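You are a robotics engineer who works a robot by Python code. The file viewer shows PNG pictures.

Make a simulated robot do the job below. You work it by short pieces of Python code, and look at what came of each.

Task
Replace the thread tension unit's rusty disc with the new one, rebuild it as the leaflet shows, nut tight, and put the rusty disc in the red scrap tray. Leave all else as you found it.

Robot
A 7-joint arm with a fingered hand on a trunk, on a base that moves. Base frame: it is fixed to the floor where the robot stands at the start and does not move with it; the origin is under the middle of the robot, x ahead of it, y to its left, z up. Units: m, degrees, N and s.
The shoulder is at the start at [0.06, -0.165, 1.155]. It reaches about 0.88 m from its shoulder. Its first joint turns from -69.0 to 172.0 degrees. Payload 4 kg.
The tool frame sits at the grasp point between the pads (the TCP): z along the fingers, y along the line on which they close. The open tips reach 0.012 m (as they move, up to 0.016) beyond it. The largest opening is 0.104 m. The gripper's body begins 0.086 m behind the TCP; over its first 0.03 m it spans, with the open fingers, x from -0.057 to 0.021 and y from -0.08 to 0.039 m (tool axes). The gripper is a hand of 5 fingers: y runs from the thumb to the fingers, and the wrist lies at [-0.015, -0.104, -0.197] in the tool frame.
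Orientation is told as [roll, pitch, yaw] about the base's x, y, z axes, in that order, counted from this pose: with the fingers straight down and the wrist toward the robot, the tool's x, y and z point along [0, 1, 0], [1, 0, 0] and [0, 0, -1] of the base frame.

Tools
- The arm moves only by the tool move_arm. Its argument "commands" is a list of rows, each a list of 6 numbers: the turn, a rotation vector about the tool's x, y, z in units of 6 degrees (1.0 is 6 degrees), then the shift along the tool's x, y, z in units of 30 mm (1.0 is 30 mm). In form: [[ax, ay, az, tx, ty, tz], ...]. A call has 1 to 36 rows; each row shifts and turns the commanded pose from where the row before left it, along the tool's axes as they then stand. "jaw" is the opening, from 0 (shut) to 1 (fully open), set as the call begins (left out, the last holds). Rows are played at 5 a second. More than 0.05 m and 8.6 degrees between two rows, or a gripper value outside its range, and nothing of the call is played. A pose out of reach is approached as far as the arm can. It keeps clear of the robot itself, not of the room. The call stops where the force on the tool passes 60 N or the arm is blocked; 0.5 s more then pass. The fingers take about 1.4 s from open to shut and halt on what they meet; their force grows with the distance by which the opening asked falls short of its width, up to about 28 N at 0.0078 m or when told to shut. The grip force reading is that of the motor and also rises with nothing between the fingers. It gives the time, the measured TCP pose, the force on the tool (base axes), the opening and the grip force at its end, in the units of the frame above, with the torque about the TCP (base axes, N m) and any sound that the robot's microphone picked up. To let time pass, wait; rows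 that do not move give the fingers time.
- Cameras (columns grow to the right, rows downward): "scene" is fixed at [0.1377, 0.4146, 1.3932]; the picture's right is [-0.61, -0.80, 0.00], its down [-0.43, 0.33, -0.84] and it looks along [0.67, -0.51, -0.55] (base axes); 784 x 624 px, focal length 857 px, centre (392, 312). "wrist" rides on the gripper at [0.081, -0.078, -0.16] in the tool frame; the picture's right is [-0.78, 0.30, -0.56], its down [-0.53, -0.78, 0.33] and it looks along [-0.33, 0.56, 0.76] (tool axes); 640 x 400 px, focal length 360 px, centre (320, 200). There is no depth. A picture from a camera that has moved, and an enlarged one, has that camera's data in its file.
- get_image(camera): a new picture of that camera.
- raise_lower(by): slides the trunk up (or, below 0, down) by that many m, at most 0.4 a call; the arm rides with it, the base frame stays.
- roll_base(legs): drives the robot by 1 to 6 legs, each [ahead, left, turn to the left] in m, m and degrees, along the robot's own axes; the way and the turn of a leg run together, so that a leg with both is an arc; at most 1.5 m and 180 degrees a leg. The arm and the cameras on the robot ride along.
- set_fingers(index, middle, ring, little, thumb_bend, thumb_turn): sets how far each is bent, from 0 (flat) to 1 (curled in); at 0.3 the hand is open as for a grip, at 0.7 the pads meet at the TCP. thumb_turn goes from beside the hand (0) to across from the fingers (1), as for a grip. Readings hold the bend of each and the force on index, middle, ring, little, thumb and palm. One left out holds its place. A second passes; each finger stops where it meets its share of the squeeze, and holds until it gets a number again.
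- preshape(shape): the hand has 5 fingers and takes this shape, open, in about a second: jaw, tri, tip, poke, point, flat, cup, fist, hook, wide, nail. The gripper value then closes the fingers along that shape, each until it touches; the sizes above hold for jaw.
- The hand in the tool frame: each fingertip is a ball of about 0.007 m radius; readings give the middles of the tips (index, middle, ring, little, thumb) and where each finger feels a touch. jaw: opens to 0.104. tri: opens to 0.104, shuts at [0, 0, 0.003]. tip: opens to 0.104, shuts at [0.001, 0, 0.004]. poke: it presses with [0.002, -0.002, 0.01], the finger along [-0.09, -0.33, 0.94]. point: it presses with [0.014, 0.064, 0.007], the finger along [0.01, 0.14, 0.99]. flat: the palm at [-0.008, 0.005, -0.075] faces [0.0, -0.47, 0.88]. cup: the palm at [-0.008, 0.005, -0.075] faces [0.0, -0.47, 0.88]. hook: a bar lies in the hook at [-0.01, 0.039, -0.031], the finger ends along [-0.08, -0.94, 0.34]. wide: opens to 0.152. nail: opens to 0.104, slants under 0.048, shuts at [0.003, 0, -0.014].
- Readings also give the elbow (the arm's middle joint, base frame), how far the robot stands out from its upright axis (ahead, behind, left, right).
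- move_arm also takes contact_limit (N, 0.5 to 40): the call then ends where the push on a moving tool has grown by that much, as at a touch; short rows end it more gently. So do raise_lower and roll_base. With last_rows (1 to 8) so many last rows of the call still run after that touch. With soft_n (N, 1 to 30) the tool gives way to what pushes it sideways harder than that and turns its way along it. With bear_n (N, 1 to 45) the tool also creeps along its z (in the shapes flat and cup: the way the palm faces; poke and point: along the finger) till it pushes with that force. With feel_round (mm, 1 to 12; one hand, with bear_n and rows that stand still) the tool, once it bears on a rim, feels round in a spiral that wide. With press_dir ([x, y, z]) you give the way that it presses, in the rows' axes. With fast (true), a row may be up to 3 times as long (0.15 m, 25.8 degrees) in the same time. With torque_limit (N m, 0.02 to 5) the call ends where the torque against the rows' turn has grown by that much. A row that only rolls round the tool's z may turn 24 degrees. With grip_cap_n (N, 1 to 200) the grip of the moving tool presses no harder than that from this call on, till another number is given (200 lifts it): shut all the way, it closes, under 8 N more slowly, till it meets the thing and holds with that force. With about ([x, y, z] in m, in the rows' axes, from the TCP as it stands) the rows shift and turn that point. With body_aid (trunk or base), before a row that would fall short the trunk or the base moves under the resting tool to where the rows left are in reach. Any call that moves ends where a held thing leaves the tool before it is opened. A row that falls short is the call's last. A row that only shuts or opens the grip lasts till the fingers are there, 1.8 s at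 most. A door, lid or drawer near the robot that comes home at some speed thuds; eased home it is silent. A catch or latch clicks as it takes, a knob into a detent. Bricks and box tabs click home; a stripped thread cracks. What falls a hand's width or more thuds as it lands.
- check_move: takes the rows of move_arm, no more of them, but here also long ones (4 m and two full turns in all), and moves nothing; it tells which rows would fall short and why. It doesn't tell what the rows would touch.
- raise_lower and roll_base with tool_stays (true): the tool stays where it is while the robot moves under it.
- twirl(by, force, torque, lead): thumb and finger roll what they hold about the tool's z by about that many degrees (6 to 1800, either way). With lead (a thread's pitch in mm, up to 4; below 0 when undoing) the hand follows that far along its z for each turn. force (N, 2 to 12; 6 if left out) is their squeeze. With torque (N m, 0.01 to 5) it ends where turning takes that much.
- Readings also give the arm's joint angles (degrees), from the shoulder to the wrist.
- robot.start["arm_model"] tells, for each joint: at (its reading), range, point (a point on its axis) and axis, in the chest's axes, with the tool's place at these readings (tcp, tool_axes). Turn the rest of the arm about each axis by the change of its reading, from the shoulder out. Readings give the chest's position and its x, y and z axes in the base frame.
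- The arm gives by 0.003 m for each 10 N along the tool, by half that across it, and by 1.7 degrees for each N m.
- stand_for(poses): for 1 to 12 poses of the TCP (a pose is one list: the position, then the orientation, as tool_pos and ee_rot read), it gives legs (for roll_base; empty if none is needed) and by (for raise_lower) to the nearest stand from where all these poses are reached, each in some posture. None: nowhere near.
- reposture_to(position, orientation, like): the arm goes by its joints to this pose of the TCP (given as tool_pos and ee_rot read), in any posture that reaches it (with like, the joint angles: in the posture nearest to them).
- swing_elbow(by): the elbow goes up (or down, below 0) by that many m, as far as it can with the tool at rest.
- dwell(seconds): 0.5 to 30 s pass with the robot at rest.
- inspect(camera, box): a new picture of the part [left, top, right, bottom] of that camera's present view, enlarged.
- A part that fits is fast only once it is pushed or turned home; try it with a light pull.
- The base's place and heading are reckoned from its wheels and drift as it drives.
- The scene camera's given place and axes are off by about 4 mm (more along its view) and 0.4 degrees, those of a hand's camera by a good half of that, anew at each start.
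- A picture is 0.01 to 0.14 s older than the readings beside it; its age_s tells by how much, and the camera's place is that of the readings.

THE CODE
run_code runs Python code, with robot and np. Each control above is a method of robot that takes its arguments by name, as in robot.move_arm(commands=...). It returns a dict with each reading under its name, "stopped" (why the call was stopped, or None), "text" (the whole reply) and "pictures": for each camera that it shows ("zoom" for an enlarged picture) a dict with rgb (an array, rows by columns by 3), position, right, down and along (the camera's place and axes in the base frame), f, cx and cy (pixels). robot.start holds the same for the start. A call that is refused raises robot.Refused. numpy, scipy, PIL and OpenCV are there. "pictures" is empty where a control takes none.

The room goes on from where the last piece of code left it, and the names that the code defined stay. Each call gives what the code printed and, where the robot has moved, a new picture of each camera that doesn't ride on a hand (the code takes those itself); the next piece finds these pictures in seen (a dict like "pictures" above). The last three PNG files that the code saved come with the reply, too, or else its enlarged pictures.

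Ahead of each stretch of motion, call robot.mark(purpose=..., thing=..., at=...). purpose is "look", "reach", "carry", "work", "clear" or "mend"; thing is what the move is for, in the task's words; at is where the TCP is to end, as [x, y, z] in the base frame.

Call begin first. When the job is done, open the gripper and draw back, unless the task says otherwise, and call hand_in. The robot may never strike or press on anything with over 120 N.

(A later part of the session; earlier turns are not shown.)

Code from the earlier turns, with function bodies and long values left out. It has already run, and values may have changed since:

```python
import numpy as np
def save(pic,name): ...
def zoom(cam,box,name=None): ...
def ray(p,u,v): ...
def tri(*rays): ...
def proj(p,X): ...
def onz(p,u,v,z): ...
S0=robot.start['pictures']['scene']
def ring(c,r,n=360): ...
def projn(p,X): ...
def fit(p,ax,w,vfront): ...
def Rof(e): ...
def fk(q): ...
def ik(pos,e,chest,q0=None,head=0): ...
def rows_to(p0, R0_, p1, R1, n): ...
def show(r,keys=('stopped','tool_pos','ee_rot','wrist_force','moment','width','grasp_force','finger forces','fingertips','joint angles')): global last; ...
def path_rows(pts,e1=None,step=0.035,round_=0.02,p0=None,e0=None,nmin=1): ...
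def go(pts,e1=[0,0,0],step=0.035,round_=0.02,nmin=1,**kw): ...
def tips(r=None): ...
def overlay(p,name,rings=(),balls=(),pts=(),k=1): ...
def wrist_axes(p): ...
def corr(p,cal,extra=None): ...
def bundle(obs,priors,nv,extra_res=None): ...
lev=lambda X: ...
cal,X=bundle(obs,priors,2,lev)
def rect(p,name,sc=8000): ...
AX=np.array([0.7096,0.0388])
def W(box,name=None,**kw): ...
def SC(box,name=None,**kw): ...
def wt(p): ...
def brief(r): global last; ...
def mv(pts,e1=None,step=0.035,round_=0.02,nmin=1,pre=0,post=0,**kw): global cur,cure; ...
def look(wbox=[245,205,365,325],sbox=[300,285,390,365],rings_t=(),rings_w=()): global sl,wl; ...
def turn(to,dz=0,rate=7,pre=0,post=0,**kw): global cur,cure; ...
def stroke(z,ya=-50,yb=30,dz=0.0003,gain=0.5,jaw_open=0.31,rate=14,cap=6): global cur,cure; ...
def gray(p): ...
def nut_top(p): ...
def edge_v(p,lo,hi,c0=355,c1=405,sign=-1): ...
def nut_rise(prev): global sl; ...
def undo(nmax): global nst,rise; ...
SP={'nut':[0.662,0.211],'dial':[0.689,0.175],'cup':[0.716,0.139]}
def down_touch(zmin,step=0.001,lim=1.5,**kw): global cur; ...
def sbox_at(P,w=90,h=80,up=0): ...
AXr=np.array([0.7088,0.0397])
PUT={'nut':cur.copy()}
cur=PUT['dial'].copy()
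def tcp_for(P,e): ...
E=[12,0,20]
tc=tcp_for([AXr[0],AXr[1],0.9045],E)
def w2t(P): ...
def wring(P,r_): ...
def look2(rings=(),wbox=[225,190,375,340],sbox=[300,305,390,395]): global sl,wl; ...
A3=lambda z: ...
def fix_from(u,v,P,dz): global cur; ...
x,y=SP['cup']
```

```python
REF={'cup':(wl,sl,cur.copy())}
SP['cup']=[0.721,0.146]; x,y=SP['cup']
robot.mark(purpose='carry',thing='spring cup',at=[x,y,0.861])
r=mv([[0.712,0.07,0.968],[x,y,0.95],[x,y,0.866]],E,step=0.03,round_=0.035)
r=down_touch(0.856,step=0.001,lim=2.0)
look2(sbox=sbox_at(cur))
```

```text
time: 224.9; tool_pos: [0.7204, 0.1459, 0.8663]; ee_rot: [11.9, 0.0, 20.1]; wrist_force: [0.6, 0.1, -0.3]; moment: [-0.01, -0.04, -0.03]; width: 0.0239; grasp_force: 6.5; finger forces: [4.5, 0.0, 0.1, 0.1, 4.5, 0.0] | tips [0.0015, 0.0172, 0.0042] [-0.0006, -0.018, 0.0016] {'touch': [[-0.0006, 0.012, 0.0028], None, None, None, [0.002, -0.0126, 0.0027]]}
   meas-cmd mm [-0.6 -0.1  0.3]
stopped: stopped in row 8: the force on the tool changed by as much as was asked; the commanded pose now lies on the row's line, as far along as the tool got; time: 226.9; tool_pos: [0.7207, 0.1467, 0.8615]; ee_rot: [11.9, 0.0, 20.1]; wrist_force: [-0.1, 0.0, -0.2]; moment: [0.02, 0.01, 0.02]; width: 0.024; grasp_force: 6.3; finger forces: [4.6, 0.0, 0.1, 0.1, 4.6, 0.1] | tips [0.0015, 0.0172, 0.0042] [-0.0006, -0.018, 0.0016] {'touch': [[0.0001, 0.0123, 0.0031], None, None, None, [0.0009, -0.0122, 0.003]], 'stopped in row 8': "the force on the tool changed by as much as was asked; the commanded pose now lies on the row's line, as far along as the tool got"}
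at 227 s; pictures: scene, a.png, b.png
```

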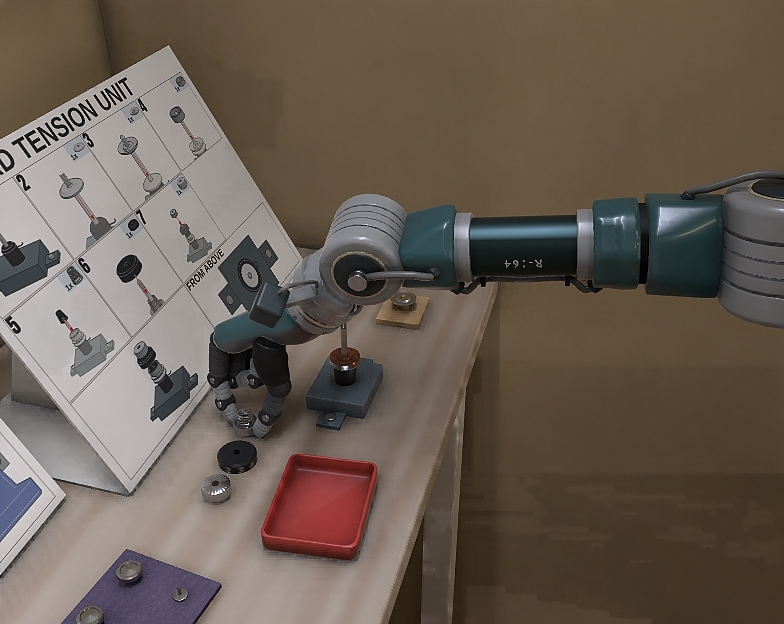

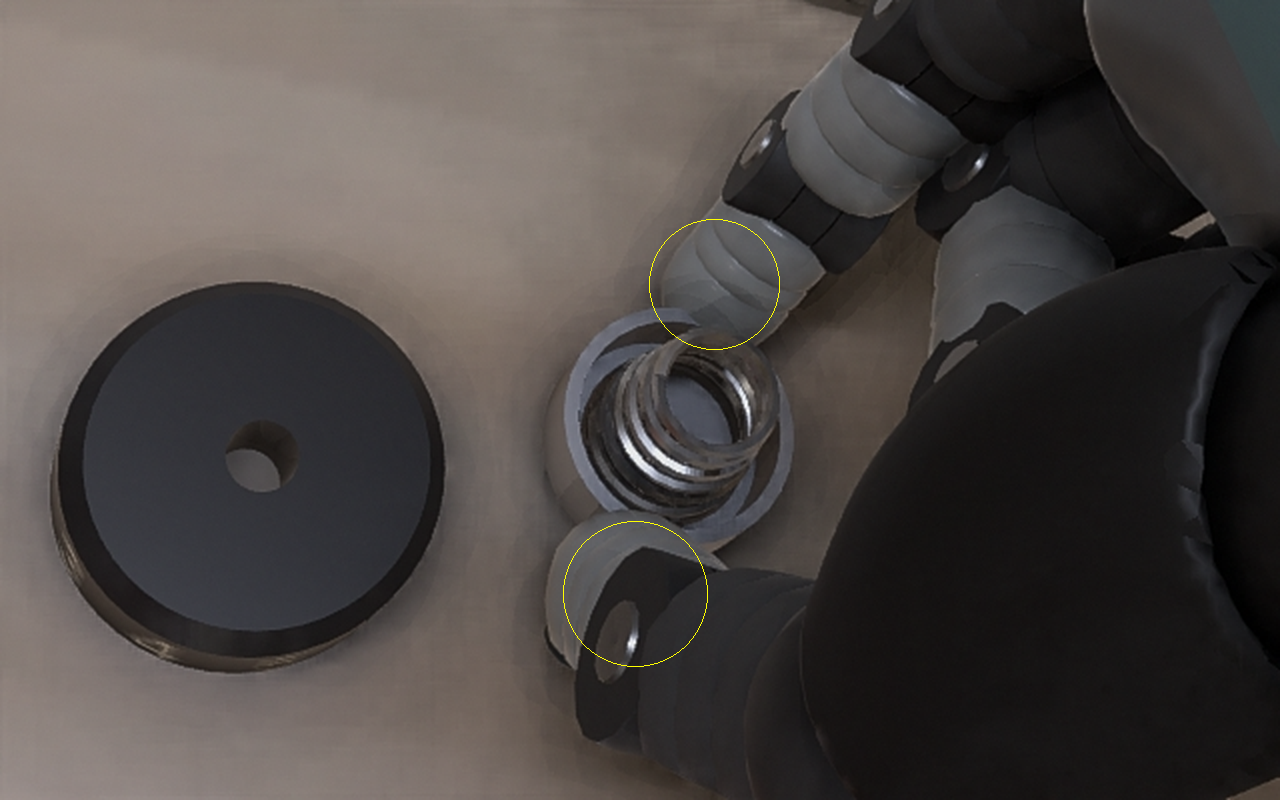

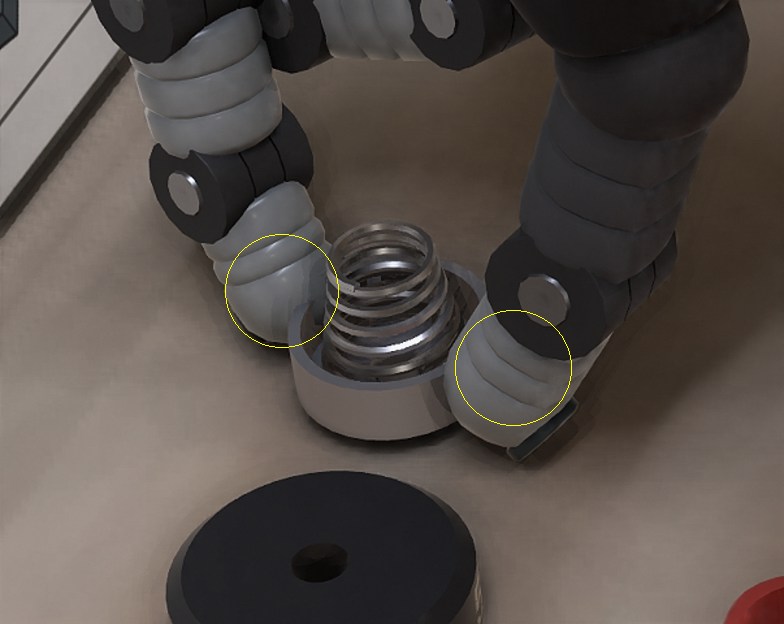

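```python
cur=np.array([0.7207,0.1462,0.8610]); cure=list(E); PUT['cup']=cur.copy()
td=tcp_for([AXr[0],AXr[1],0.8957],E); print(td)
robot.mark(purpose='clear',thing='spring cup',at=[0.7207,0.1462,0.895])
r=mv([[0.7207,0.1462,0.895]],pre=2,jaw=0.35,step=0.02)
robot.mark(purpose='reach',thing='rusty disc',at=[float(v) for v in td])
rows=path_rows([[0.7207,0.1462,0.975],[td[0],td[1],0.985],[td[0],td[1],0.925]],E,0.04,0.025,p0=cur,e0=cure)+path_rows([[td[0],td[1],0.9035]],E,0.008,p0=[td[0],td[1],0.925],e0=E)
r=robot.move_arm(commands=rows,jaw=0.39); brief(r); cur=np.array([td[0],td[1],0.9035])
look2(rings=[(A3(0.8962),0.015)],sbox=[300,310,390,390])
```

```text
[0.709  0.039  0.8991]
time: 229.3; tool_pos: [0.7201, 0.1457, 0.8962]; ee_rot: [12.0, 0.0, 20.1]; wrist_force: [1.2, 0.1, 0.3]; moment: [-0.01, -0.02, 0.02]; width: 0.0384; grasp_force: 0.1; finger forces: [0.0, 0.0, 0.0, 0.0, 0.1, 0.0] | tips [0.0008, 0.0256, 0.004] [-0.0001, -0.0262, 0.0022] {}
   meas-cmd mm [-0.6 -0.5  1.2]
time: 232.4; tool_pos: [0.7099, 0.0384, 0.9045]; ee_rot: [11.9, 0.0, 20.1]; wrist_force: [0.1, -0.3, -0.3]; moment: [0.01, 0.04, 0.02]; width: 0.0411; grasp_force: 0.1; finger forces: [0.0, 0.1, 0.1, 0.0, 0.0, 0.1] | tips [-0.0003, 0.0274, 0.0042] [-0.0002, -0.0277, 0.0026] {}
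at 232 s; pictures: scene, a.png, b.png
```

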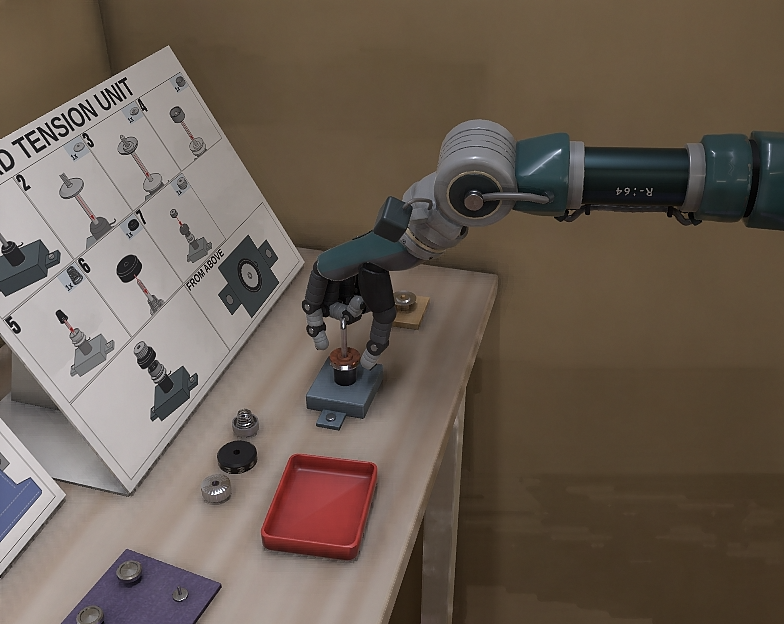

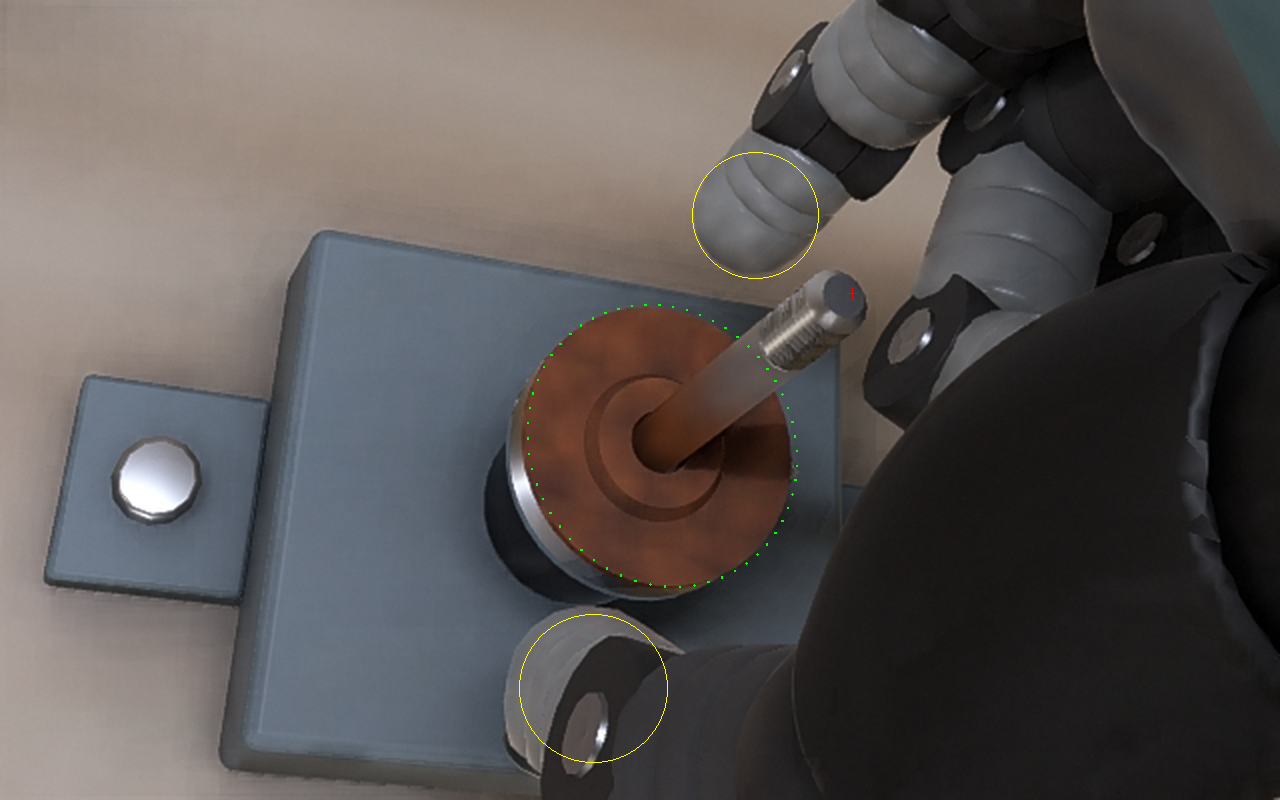

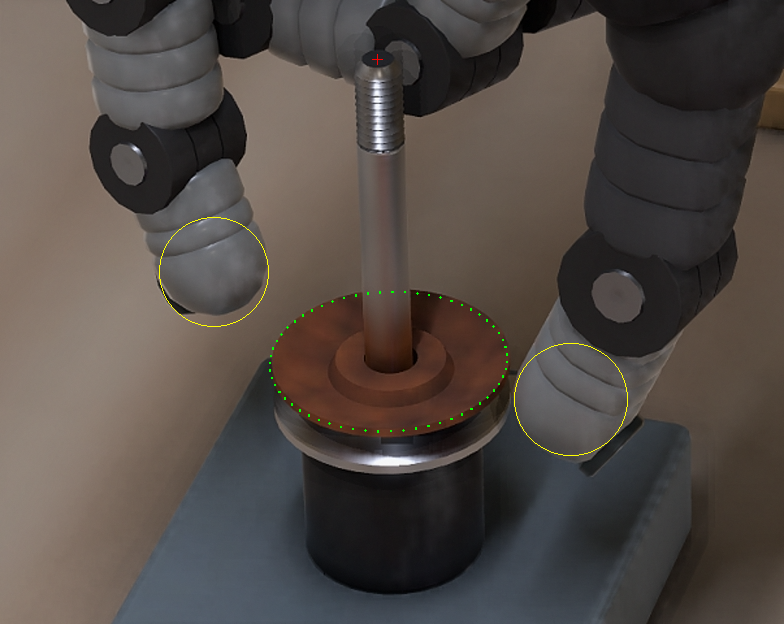

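```python
cur=cur+np.array([0.0002,-0.0005,0.0004])
rows=path_rows([td],E,0.003,p0=cur,e0=cure)+[[0.]*6]*3
r=robot.move_arm(commands=rows,jaw=0.22,grip_cap_n=5); brief(r); cur=td.copy()
look2(rings=[(A3(0.8962),0.015)],sbox=[300,310,390,390])
```

```text
time: 234.1; tool_pos: [0.7099, 0.0392, 0.901]; ee_rot: [12.0, 0.0, 20.1]; wrist_force: [-0.8, -0.3, 1.1]; mean force: [-0.61, 0.01, 0.21]; moment: [-0.02, 0.01, 0.03]; width: 0.0265; grasp_force: 5.1; finger forces: [3.4, 0.0, 0.0, 0.0, 4.2, 0.0] | tips [0.0004, 0.0205, 0.004] [0.0003, -0.0212, 0.0024] {'touch': [[-0.0017, 0.0152, 0.0038], None, None, None, [0.0007, -0.0152, 0.0034]]}
at 234 s; pictures: scene, a.png, b.png
```

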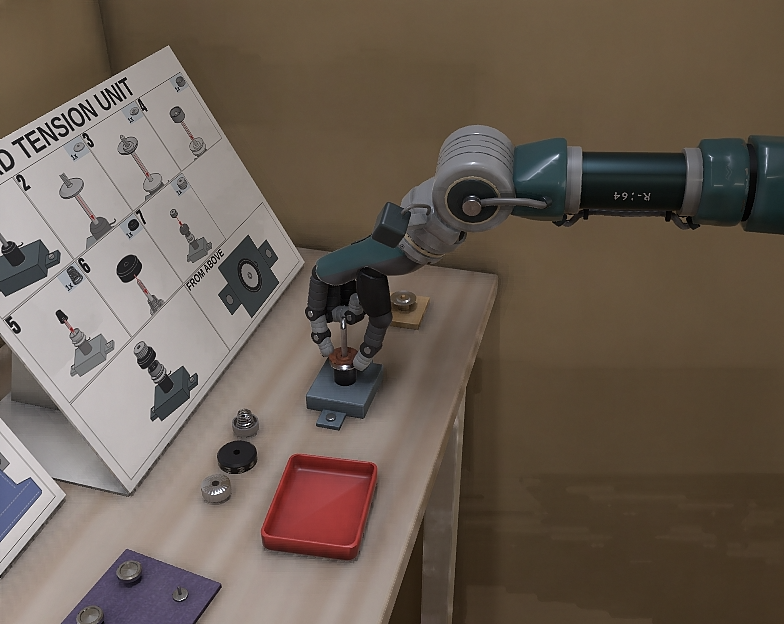

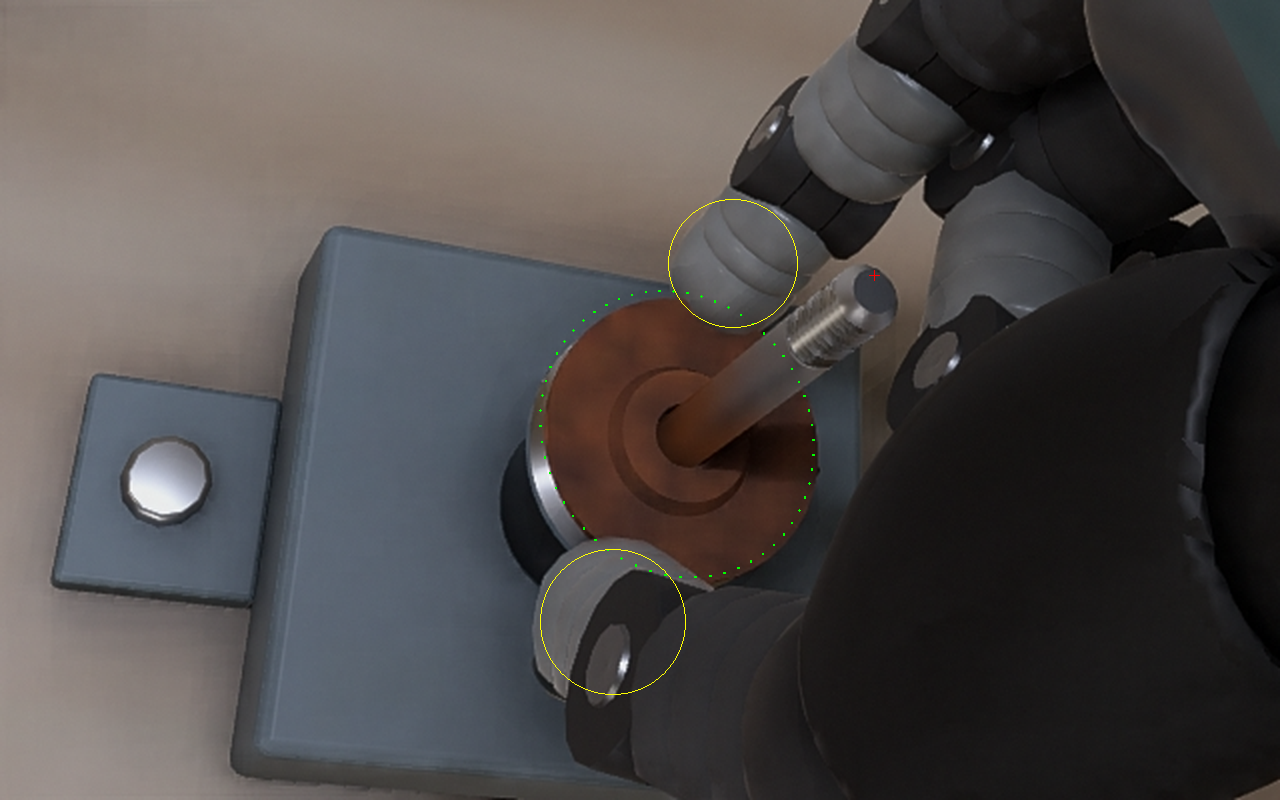

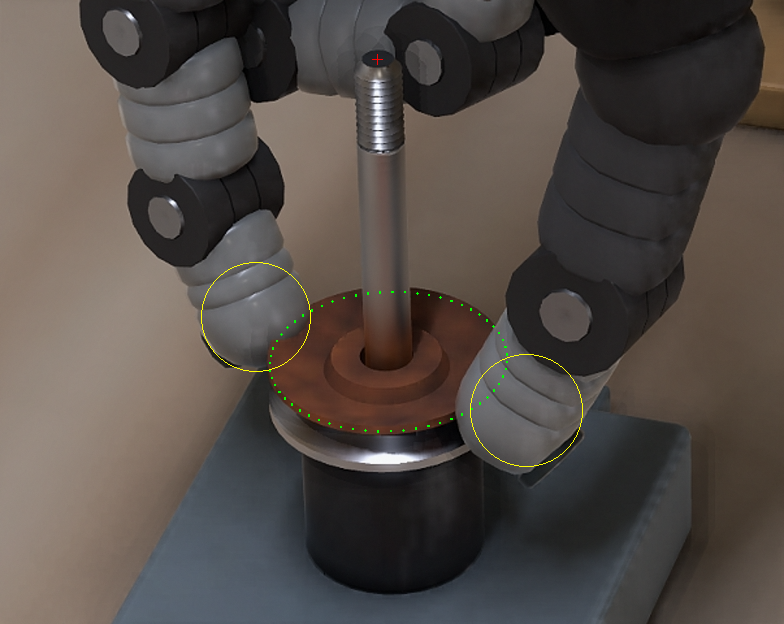

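```python
S0c=corr(S0,cal)
tr=np.array([onz(S0c,u,v,0.866) for u,v in [(291,455),(378,461),(357,549),(261,535)]]); TR=tr.mean(0)+np.r_[AXr-AX,0]; print(tr,TR)
robot.mark(purpose='carry',thing='rusty disc',at=[float(TR[0]),float(TR[1]),0.865])
r=mv([[td[0]-0.0003,td[1],0.9570]],E,step=0.007,contact_limit=4)
look2(rings=[(A3(0.8903),0.015)],sbox=[295,270,395,390])
zoom('scene',[250,440,390,570],'c.png');
```

```text
[[0.649  0.1401 0.866 ]
 [0.5955 0.0824 0.866 ]
 [0.5243 0.1557 0.866 ]
 [0.583  0.209  0.866 ]] [0.5872 0.1477 0.866 ]
stopped: stopped in row 12: the held thing left the tool; the commanded pose is now the measured one; time: 237.3; tool_pos: [0.7094, 0.0416, 0.9579]; ee_rot: [12.0, 0.0, 20.1]; wrist_force: [-0.1, 0.5, -0.6]; moment: [-0.02, 0.01, 0.0]; width: 0.024; grasp_force: 0.1; finger forces: [0.1, 0.0, 0.0, 0.1, 0.1, 0.1] | tips [0.0, 0.0189, 0.0039] [0.0003, -0.0195, 0.0032] {'stopped in row 12': 'the held thing left the tool; the commanded pose is now the measured one'}
at 237 s; pictures: scene, a.png, b.png, c.png
```

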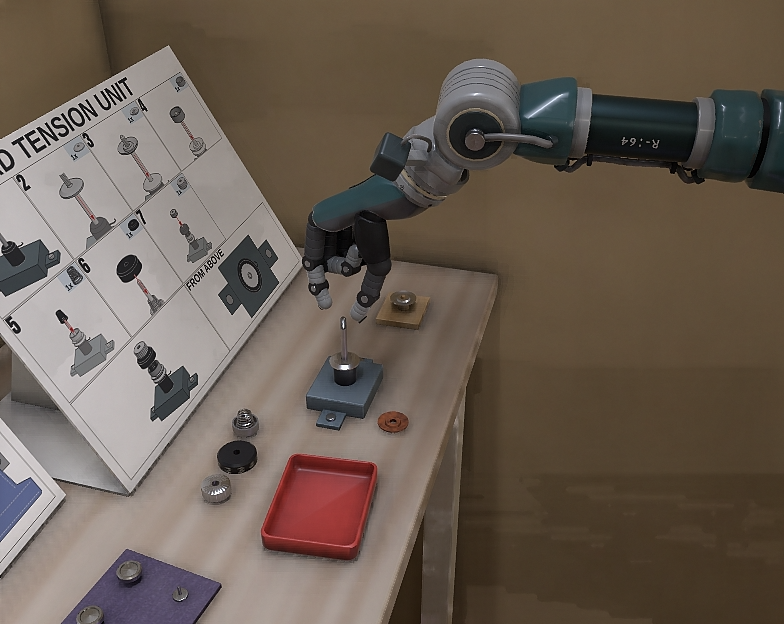

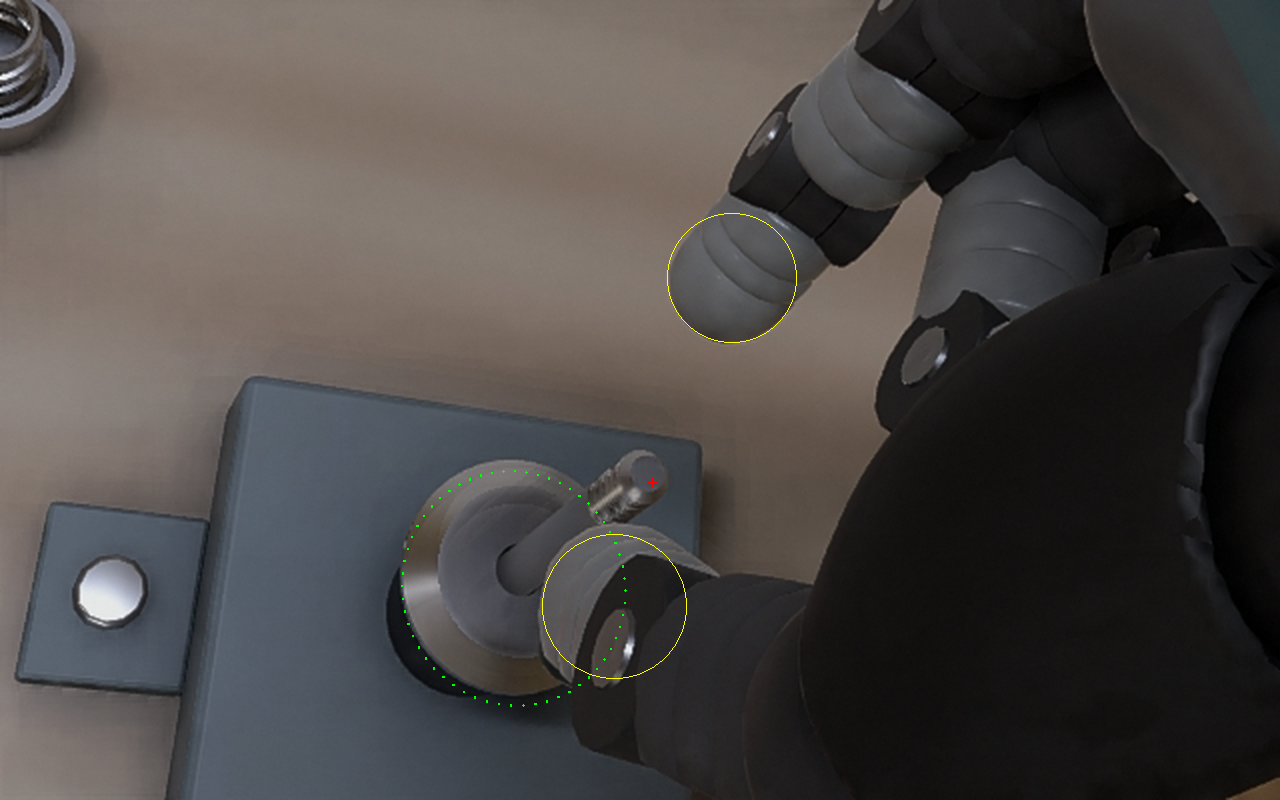

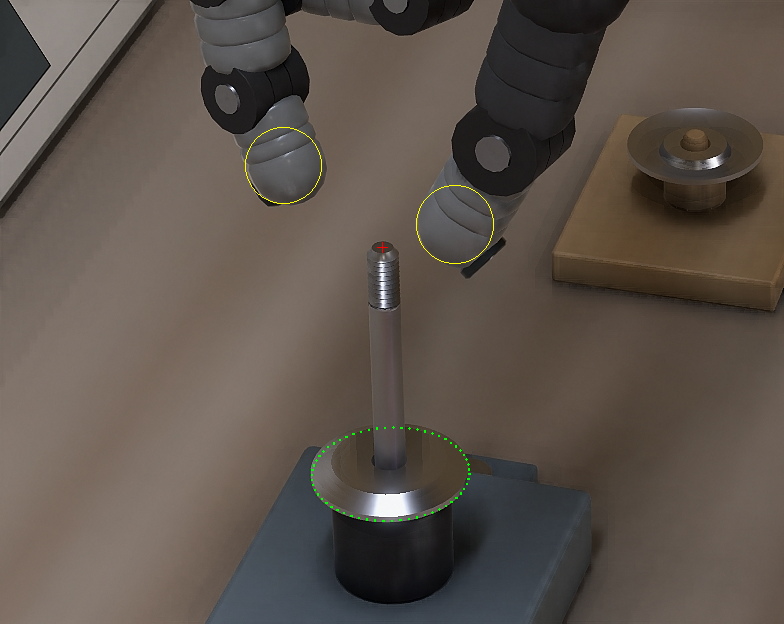

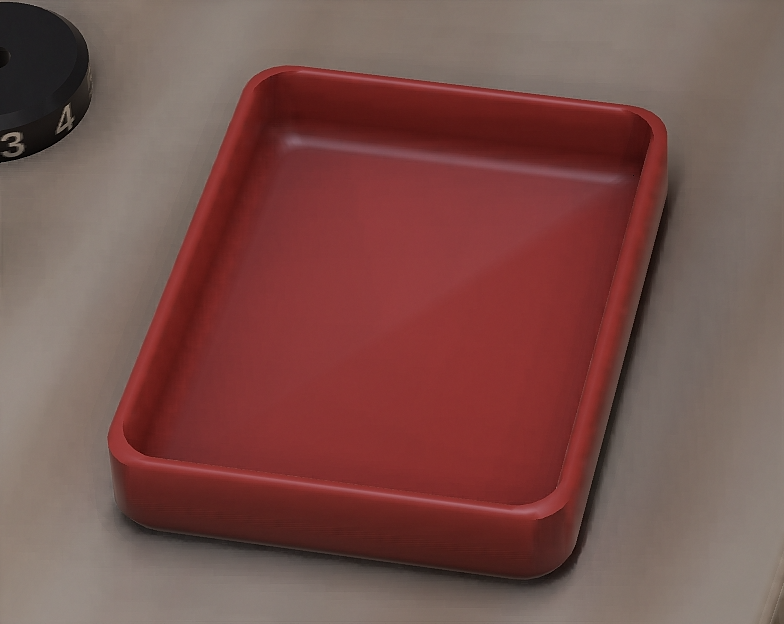

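```python
def SR(box,name=None,**kw):
    p=SC(box); p['position']=p['position']+np.r_[AXr-AX,0]
    if name: overlay(p,name,**kw)
    return p
sr=SR([345,380,445,460],'a.png')
wf=robot.get_image(camera='wrist')['pictures']['wrist']; save(wf,'b.png')
```

```text
at 237 s; pictures: a.png, b.png
```

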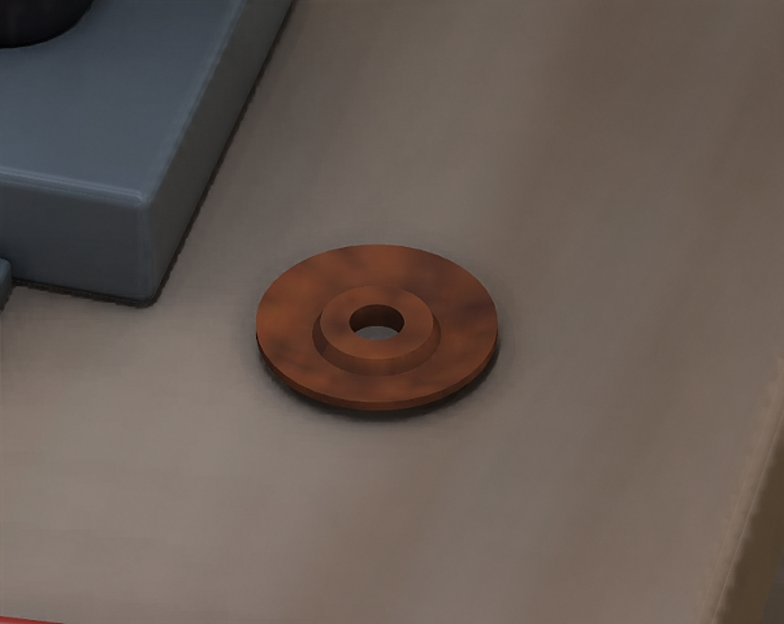

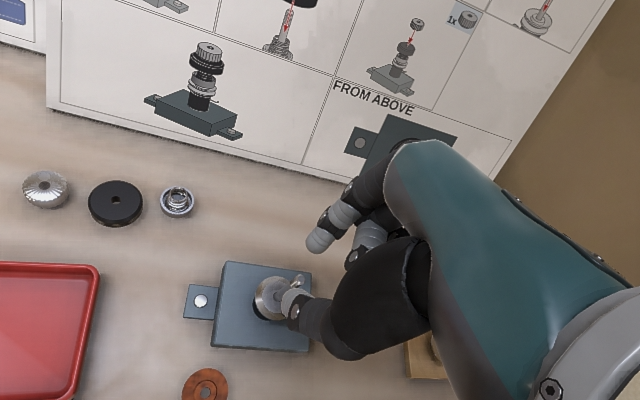

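```python
RD=onz(sr,377,322,0.8542); print(RD)
print('block corner',onz(sr,150,304,0.85),'table edge',onz(sr,715,622,0.85))
for ya in (-35,-45,-54):
    e=[0,0,ya]; rows=rows_to(cur,Rof(cure),[RD[0],RD[1],0.96],Rof(e),4)+rows_to([RD[0],RD[1],0.96],Rof(e),[RD[0],RD[1],0.845],Rof(e),3)+rows_to([RD[0],RD[1],0.845],Rof(e),[RD[0],RD[1],0.9],Rof(e),1)+rows_to([RD[0],RD[1],0.9],Rof(e),[TR[0],TR[1],0.86],Rof(e),2)
    print(ya,robot.check_move(commands=[[float(x) for x in r_] for r_ in rows])['text'].split('\n')[0])
```

```text
[0.6408 0.0312 0.8542]
block corner [0.6647 0.0487 0.85  ] table edge [0.5774 0.0293 0.85  ]
-35 every row is in reach
-45 every row is in reach
-54 every row is in reach
at 237 s; pictures: scene
```

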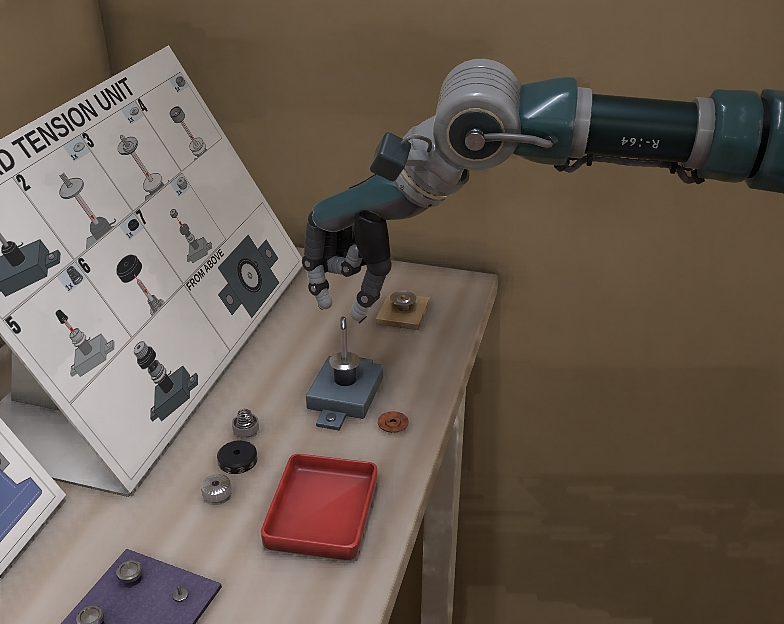

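```python
robot.mark(purpose='mend',thing='rusty disc',at=[0.6408,0.0312,0.855])
r=robot.preshape(shape='nail'); show(r)
cur=np.array([0.7092,0.0402,0.9575]); cure=[12,0,20]
EN=[0,0,-45]
rows=path_rows([[0.685,0.036,0.968],[RD[0],RD[1],0.955],[RD[0],RD[1],0.915]],EN,0.03,0.02,p0=cur,e0=cure)+path_rows([[RD[0],RD[1],0.875]],EN,0.015,p0=[RD[0],RD[1],0.915],e0=EN)
r=robot.move_arm(commands=rows,jaw=0.385); show(r); cur=np.array([RD[0],RD[1],0.875]); cure=list(EN)
look2(rings=[(RD,0.015)],sbox=[335,365,455,465],wbox=[215,180,385,350])
```

```text
time: 238.2
tool_pos: [0.7093, 0.0414, 0.9578]
ee_rot: [12.0, 0.0, 20.1]
wrist_force: [0.5, 0.7, -0.8]
moment: [-0.01, 0.01, -0.02]
width: 0.094
grasp_force: 0.0
shape: nail
bend: [0.32, 0.93, 0.95, 0.96, 0.33, 0.98]
finger forces: [0.1, 0.0, 0.0, 0.0, 0.0, 0.0]
fingertips: [[0.0008, 0.0562, 0.0029], [-0.0091, -0.0026, -0.0473], [-0.0249, -0.006, -0.0552], [-0.0358, -0.0088, -0.061], [0.0004, -0.0564, 0.0028]]
joint angles: [86.8, 19.3, -84.9, 64.7, -102.1, 54.3, -148.7]
elbow: [0.387, -0.256, 1.1379]
trunk travel left (down, up): [-0.649, 0.261]
robot x, y, heading: [0.0023, -0.0053, -0.0]
stands out: [0.773, 0.24, 0.24, 0.332]
chest position: [0.0037, -0.0018, 1.1526]
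chest axes: [[1.0, 0.0, -0.0036], [0.0, 1.0, 0.0016], [0.0036, -0.0016, 1.0]]
time: 242.4
tool_pos: [0.642, 0.0321, 0.8732]
ee_rot: [0.1, -0.1, -44.7]
wrist_force: [0.5, -0.2, 0.0]
moment: [0.02, 0.01, 0.03]
width: 0.0409
grasp_force: 0.2
shape: nail
bend: [0.64, 0.93, 0.95, 0.96, 0.43, 1.0]
finger forces: [0.0, 0.0, 0.0, 0.0, 0.0, 0.0]
fingertips: [[0.0011, 0.0277, -0.0136], [-0.0091, -0.0026, -0.0473], [-0.0252, -0.0067, -0.0561], [-0.037, -0.0085, -0.0624], [0.0004, -0.0287, -0.0149]]
joint angles: [86.5, 5.8, -99.4, 70.2, -125.0, 93.0, -68.3]
elbow: [0.397, -0.1821, 1.1309]
joints allow a turn about the tool's z of: [50.0, -90.0]
trunk travel left (down, up): [-0.649, 0.261]
robot x, y, heading: [0.0023, -0.0053, -0.0]
stands out: [0.696, 0.24, 0.24, 0.252]
chest position: [0.0033, -0.0018, 1.1549]
chest axes: [[1.0, 0.0, -0.0034], [0.0, 1.0, 0.0009], [0.0034, -0.0009, 1.0]]
at 242 s; pictures: scene, a.png, b.png
```

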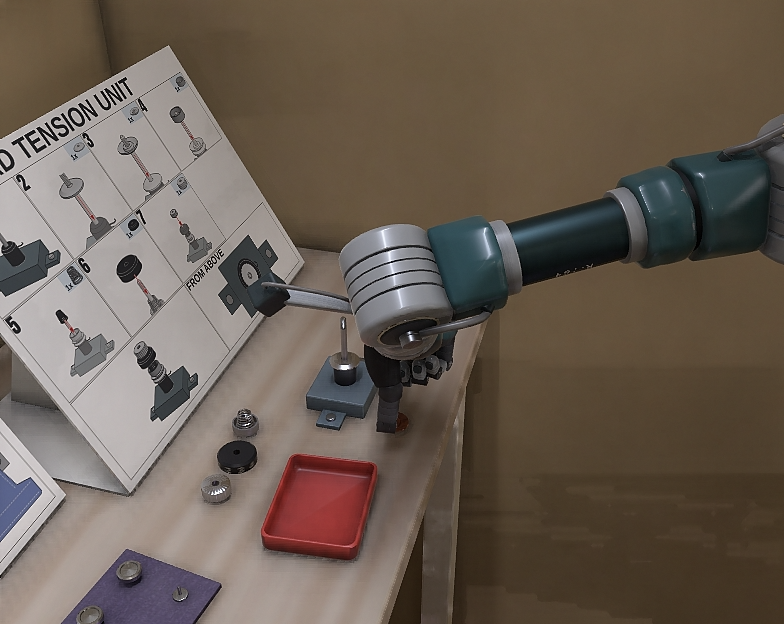

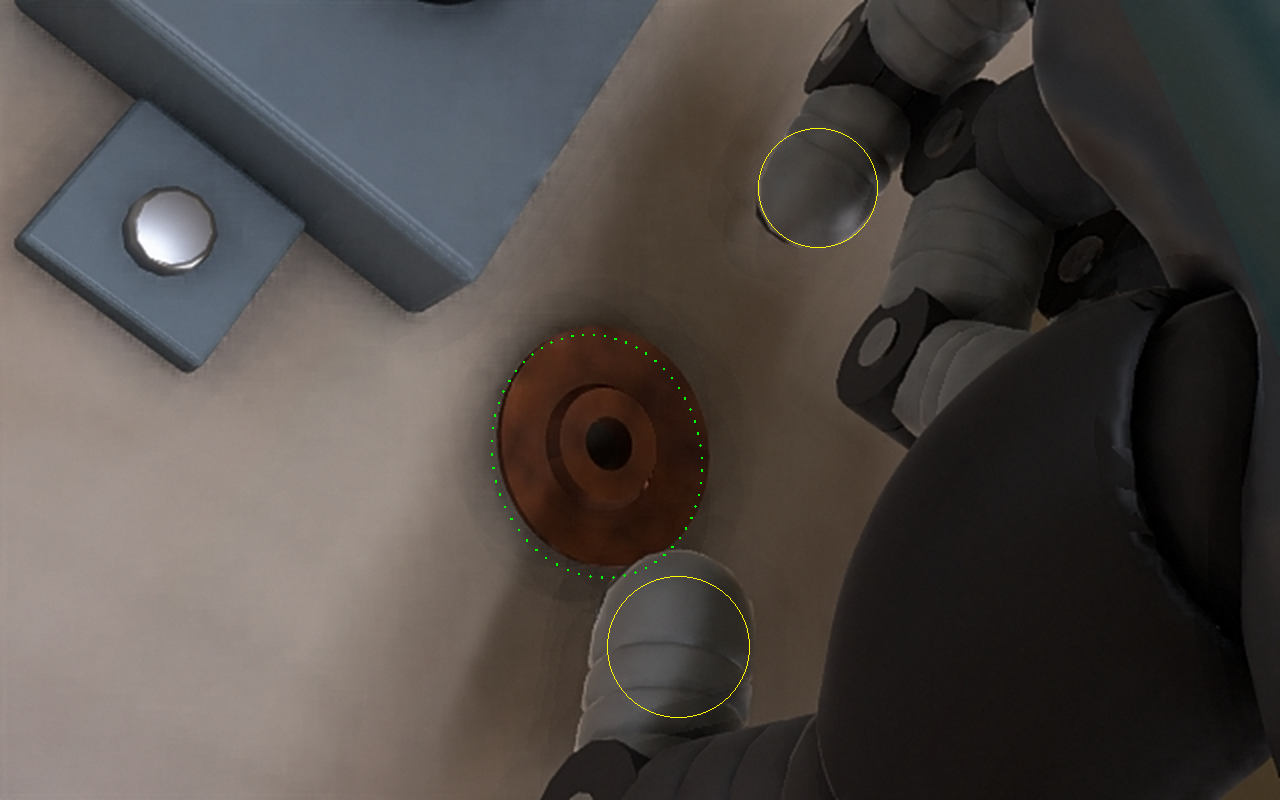

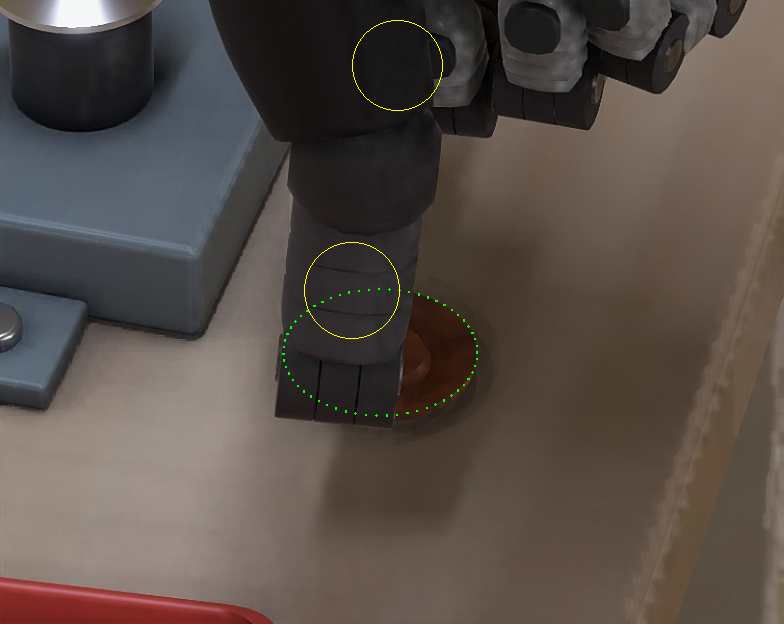

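```python
r=mv([[RD[0]+0.0002,RD[1]-0.0005,0.8475]],EN,step=0.008)
r=robot.move_arm(commands=[[0.]*6]*6,bear_n=3); show(r)
cur=np.array([cur[0],cur[1],r['tool_pos'][2]])
look2(rings=[(RD,0.015)],sbox=[335,365,455,465],wbox=[235,180,385,330])
```

```text
time: 243.7; tool_pos: [0.6412, 0.0308, 0.8476]; ee_rot: [0.1, -0.1, -44.7]; wrist_force: [0.4, -0.2, -1.1]; moment: [0.04, 0.0, 0.01]; width: 0.0409; grasp_force: 0.0; finger forces: [0.0, 0.1, 0.0, 0.0, 0.0, 0.0] | tips [0.0011, 0.0277, -0.0136] [0.0004, -0.0287, -0.0149] {}
   meas-cmd mm [0.2 0.1 0.1]
time: 245.1
tool_pos: [0.6419, 0.0293, 0.8424]
ee_rot: [0.2, -0.2, -44.7]
wrist_force: [-1.6, -0.2, 2.6]
mean force: [-0.03, -0.48, 1.21]
moment: [-0.04, -0.05, 0.0]
width: 0.0408
grasp_force: 0.1
shape: nail
bend: [0.65, 0.93, 0.95, 0.96, 0.43, 1.0]
finger forces: [3.0, 0.0, 0.1, 0.0, 0.0, 0.1]
fingertips: [[0.001, 0.0261, -0.0143], [-0.0091, -0.0026, -0.0473], [-0.0252, -0.0067, -0.0561], [-0.037, -0.0085, -0.0624], [0.0004, -0.0287, -0.0149]]
touch: [[0.0052, 0.0227, -0.0063], -, -, -, -]
joint angles: [83.9, 5.3, -101.1, 68.5, -126.7, 90.4, -67.3]
elbow: [0.4001, -0.1767, 1.1127]
joints allow a turn about the tool's z of: [50.0, -90.0]
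trunk travel left (down, up): [-0.649, 0.261]
robot x, y, heading: [0.0023, -0.0053, -0.0]
stands out: [0.696, 0.24, 0.24, 0.25]
chest position: [0.0036, -0.0015, 1.1555]
chest axes: [[1.0, -0.0001, -0.0028], [0.0001, 1.0, 0.001], [0.0028, -0.001, 1.0]]
at 245 s; pictures: scene, a.png, b.png
```

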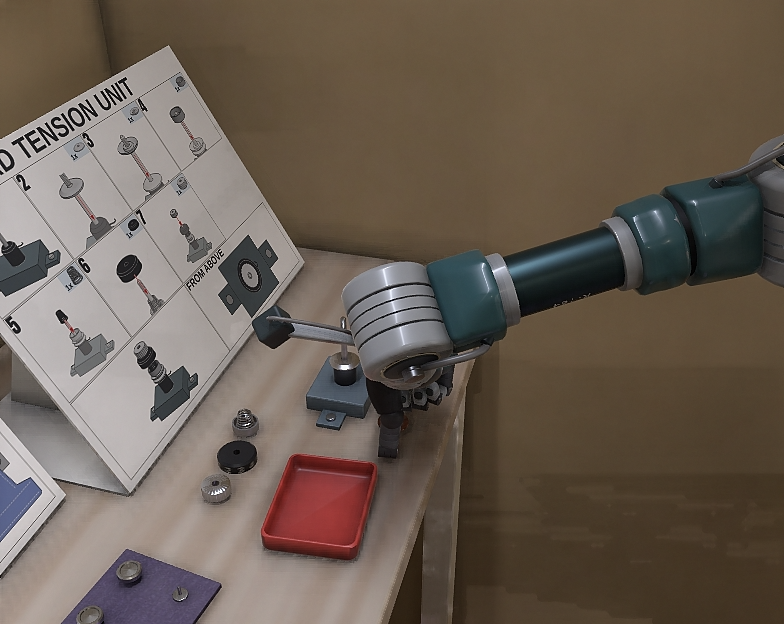

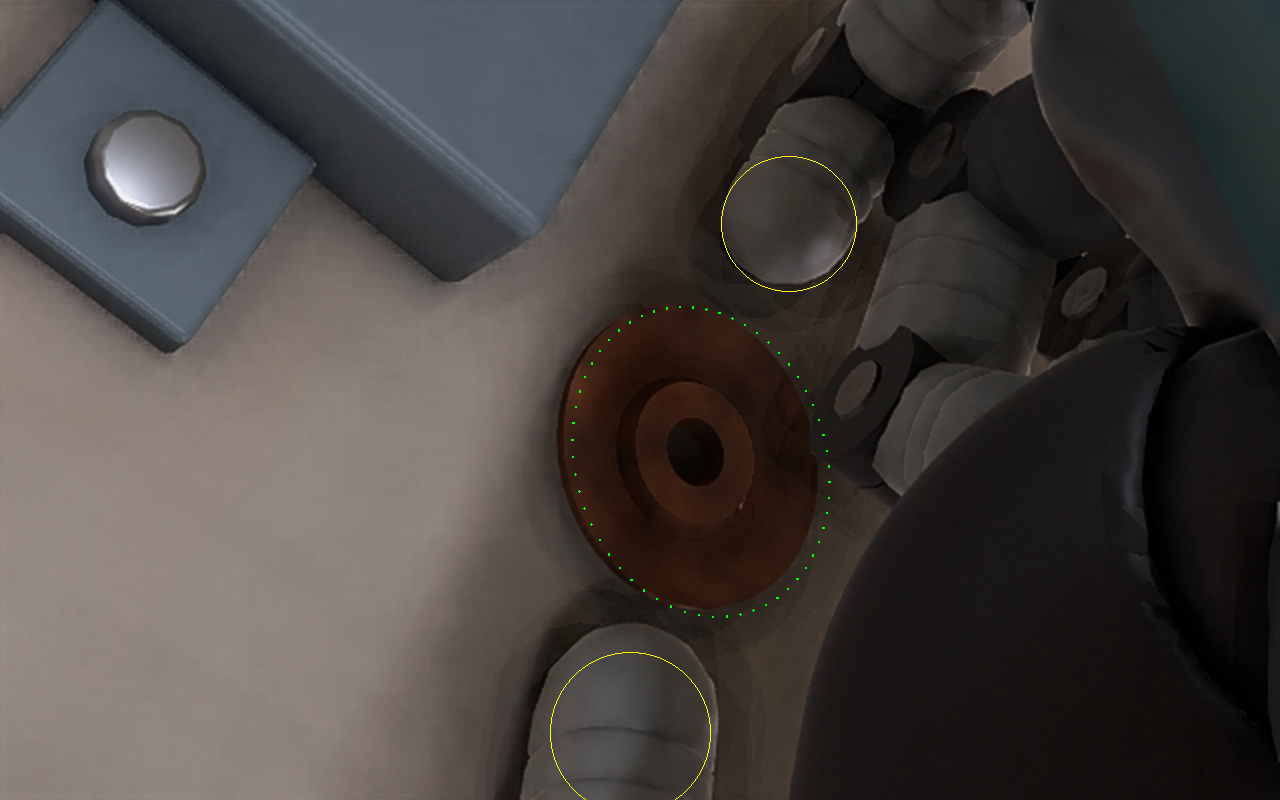

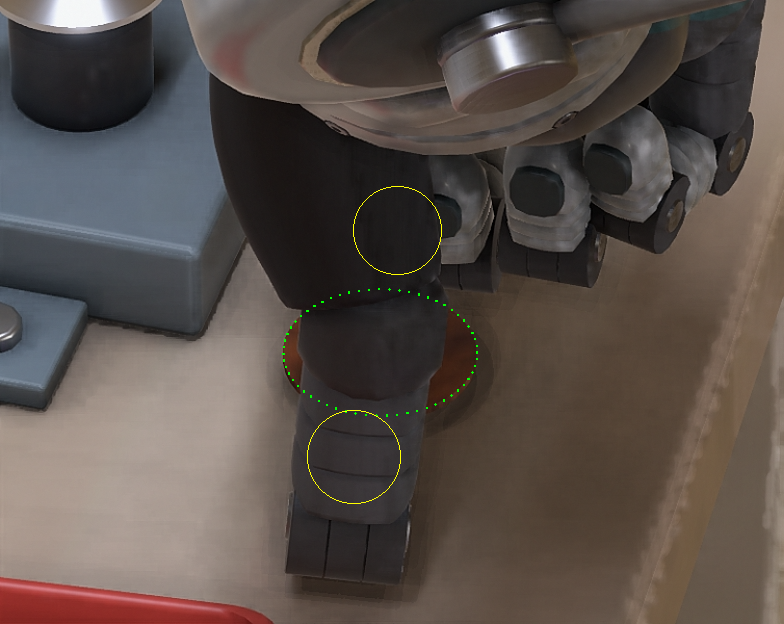

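```python
r=robot.move_arm(commands=[[0.]*6]*6,jaw=0.0,grip_cap_n=5,bear_n=3); show(r)
cur=np.array([cur[0],cur[1],r['tool_pos'][2]])
look2(rings=[(RD,0.015)],sbox=[335,365,455,465],wbox=[235,180,385,330])
```

```text
time: 247.0
tool_pos: [0.6414, 0.0311, 0.8428]
ee_rot: [0.2, -0.2, -44.7]
wrist_force: [-1.0, -0.2, 5.1]
mean force: [-0.04, -0.17, 3.18]
moment: [0.02, 0.0, 0.0]
width: 0.0234
grasp_force: 5.2
shape: nail
bend: [0.72, 0.97, 0.99, 1.0, 0.5, 1.0]
finger forces: [6.3, 0.0, 0.0, 0.0, 7.7, 0.1]
fingertips: [[0.0032, 0.0188, -0.0136], [-0.0085, -0.0036, -0.0543], [-0.0243, -0.0065, -0.0618], [-0.0362, -0.0065, -0.0659], [0.0014, -0.02, -0.0145]]
touch: [[0.0025, 0.0143, -0.0095], -, -, -, [0.0016, -0.0152, -0.0103]]
joint angles: [83.9, 5.3, -101.0, 68.5, -126.6, 90.4, -67.3]
elbow: [0.4001, -0.1767, 1.1127]
joints allow a turn about the tool's z of: [50.0, -90.0]
trunk travel left (down, up): [-0.649, 0.261]
robot x, y, heading: [0.0023, -0.0053, -0.0]
stands out: [0.691, 0.24, 0.24, 0.249]
chest position: [0.0032, -0.0013, 1.1555]
chest axes: [[1.0, 0.0001, -0.0025], [-0.0001, 1.0, 0.0009], [0.0025, -0.0009, 1.0]]
at 247 s; pictures: scene, a.png, b.png
```

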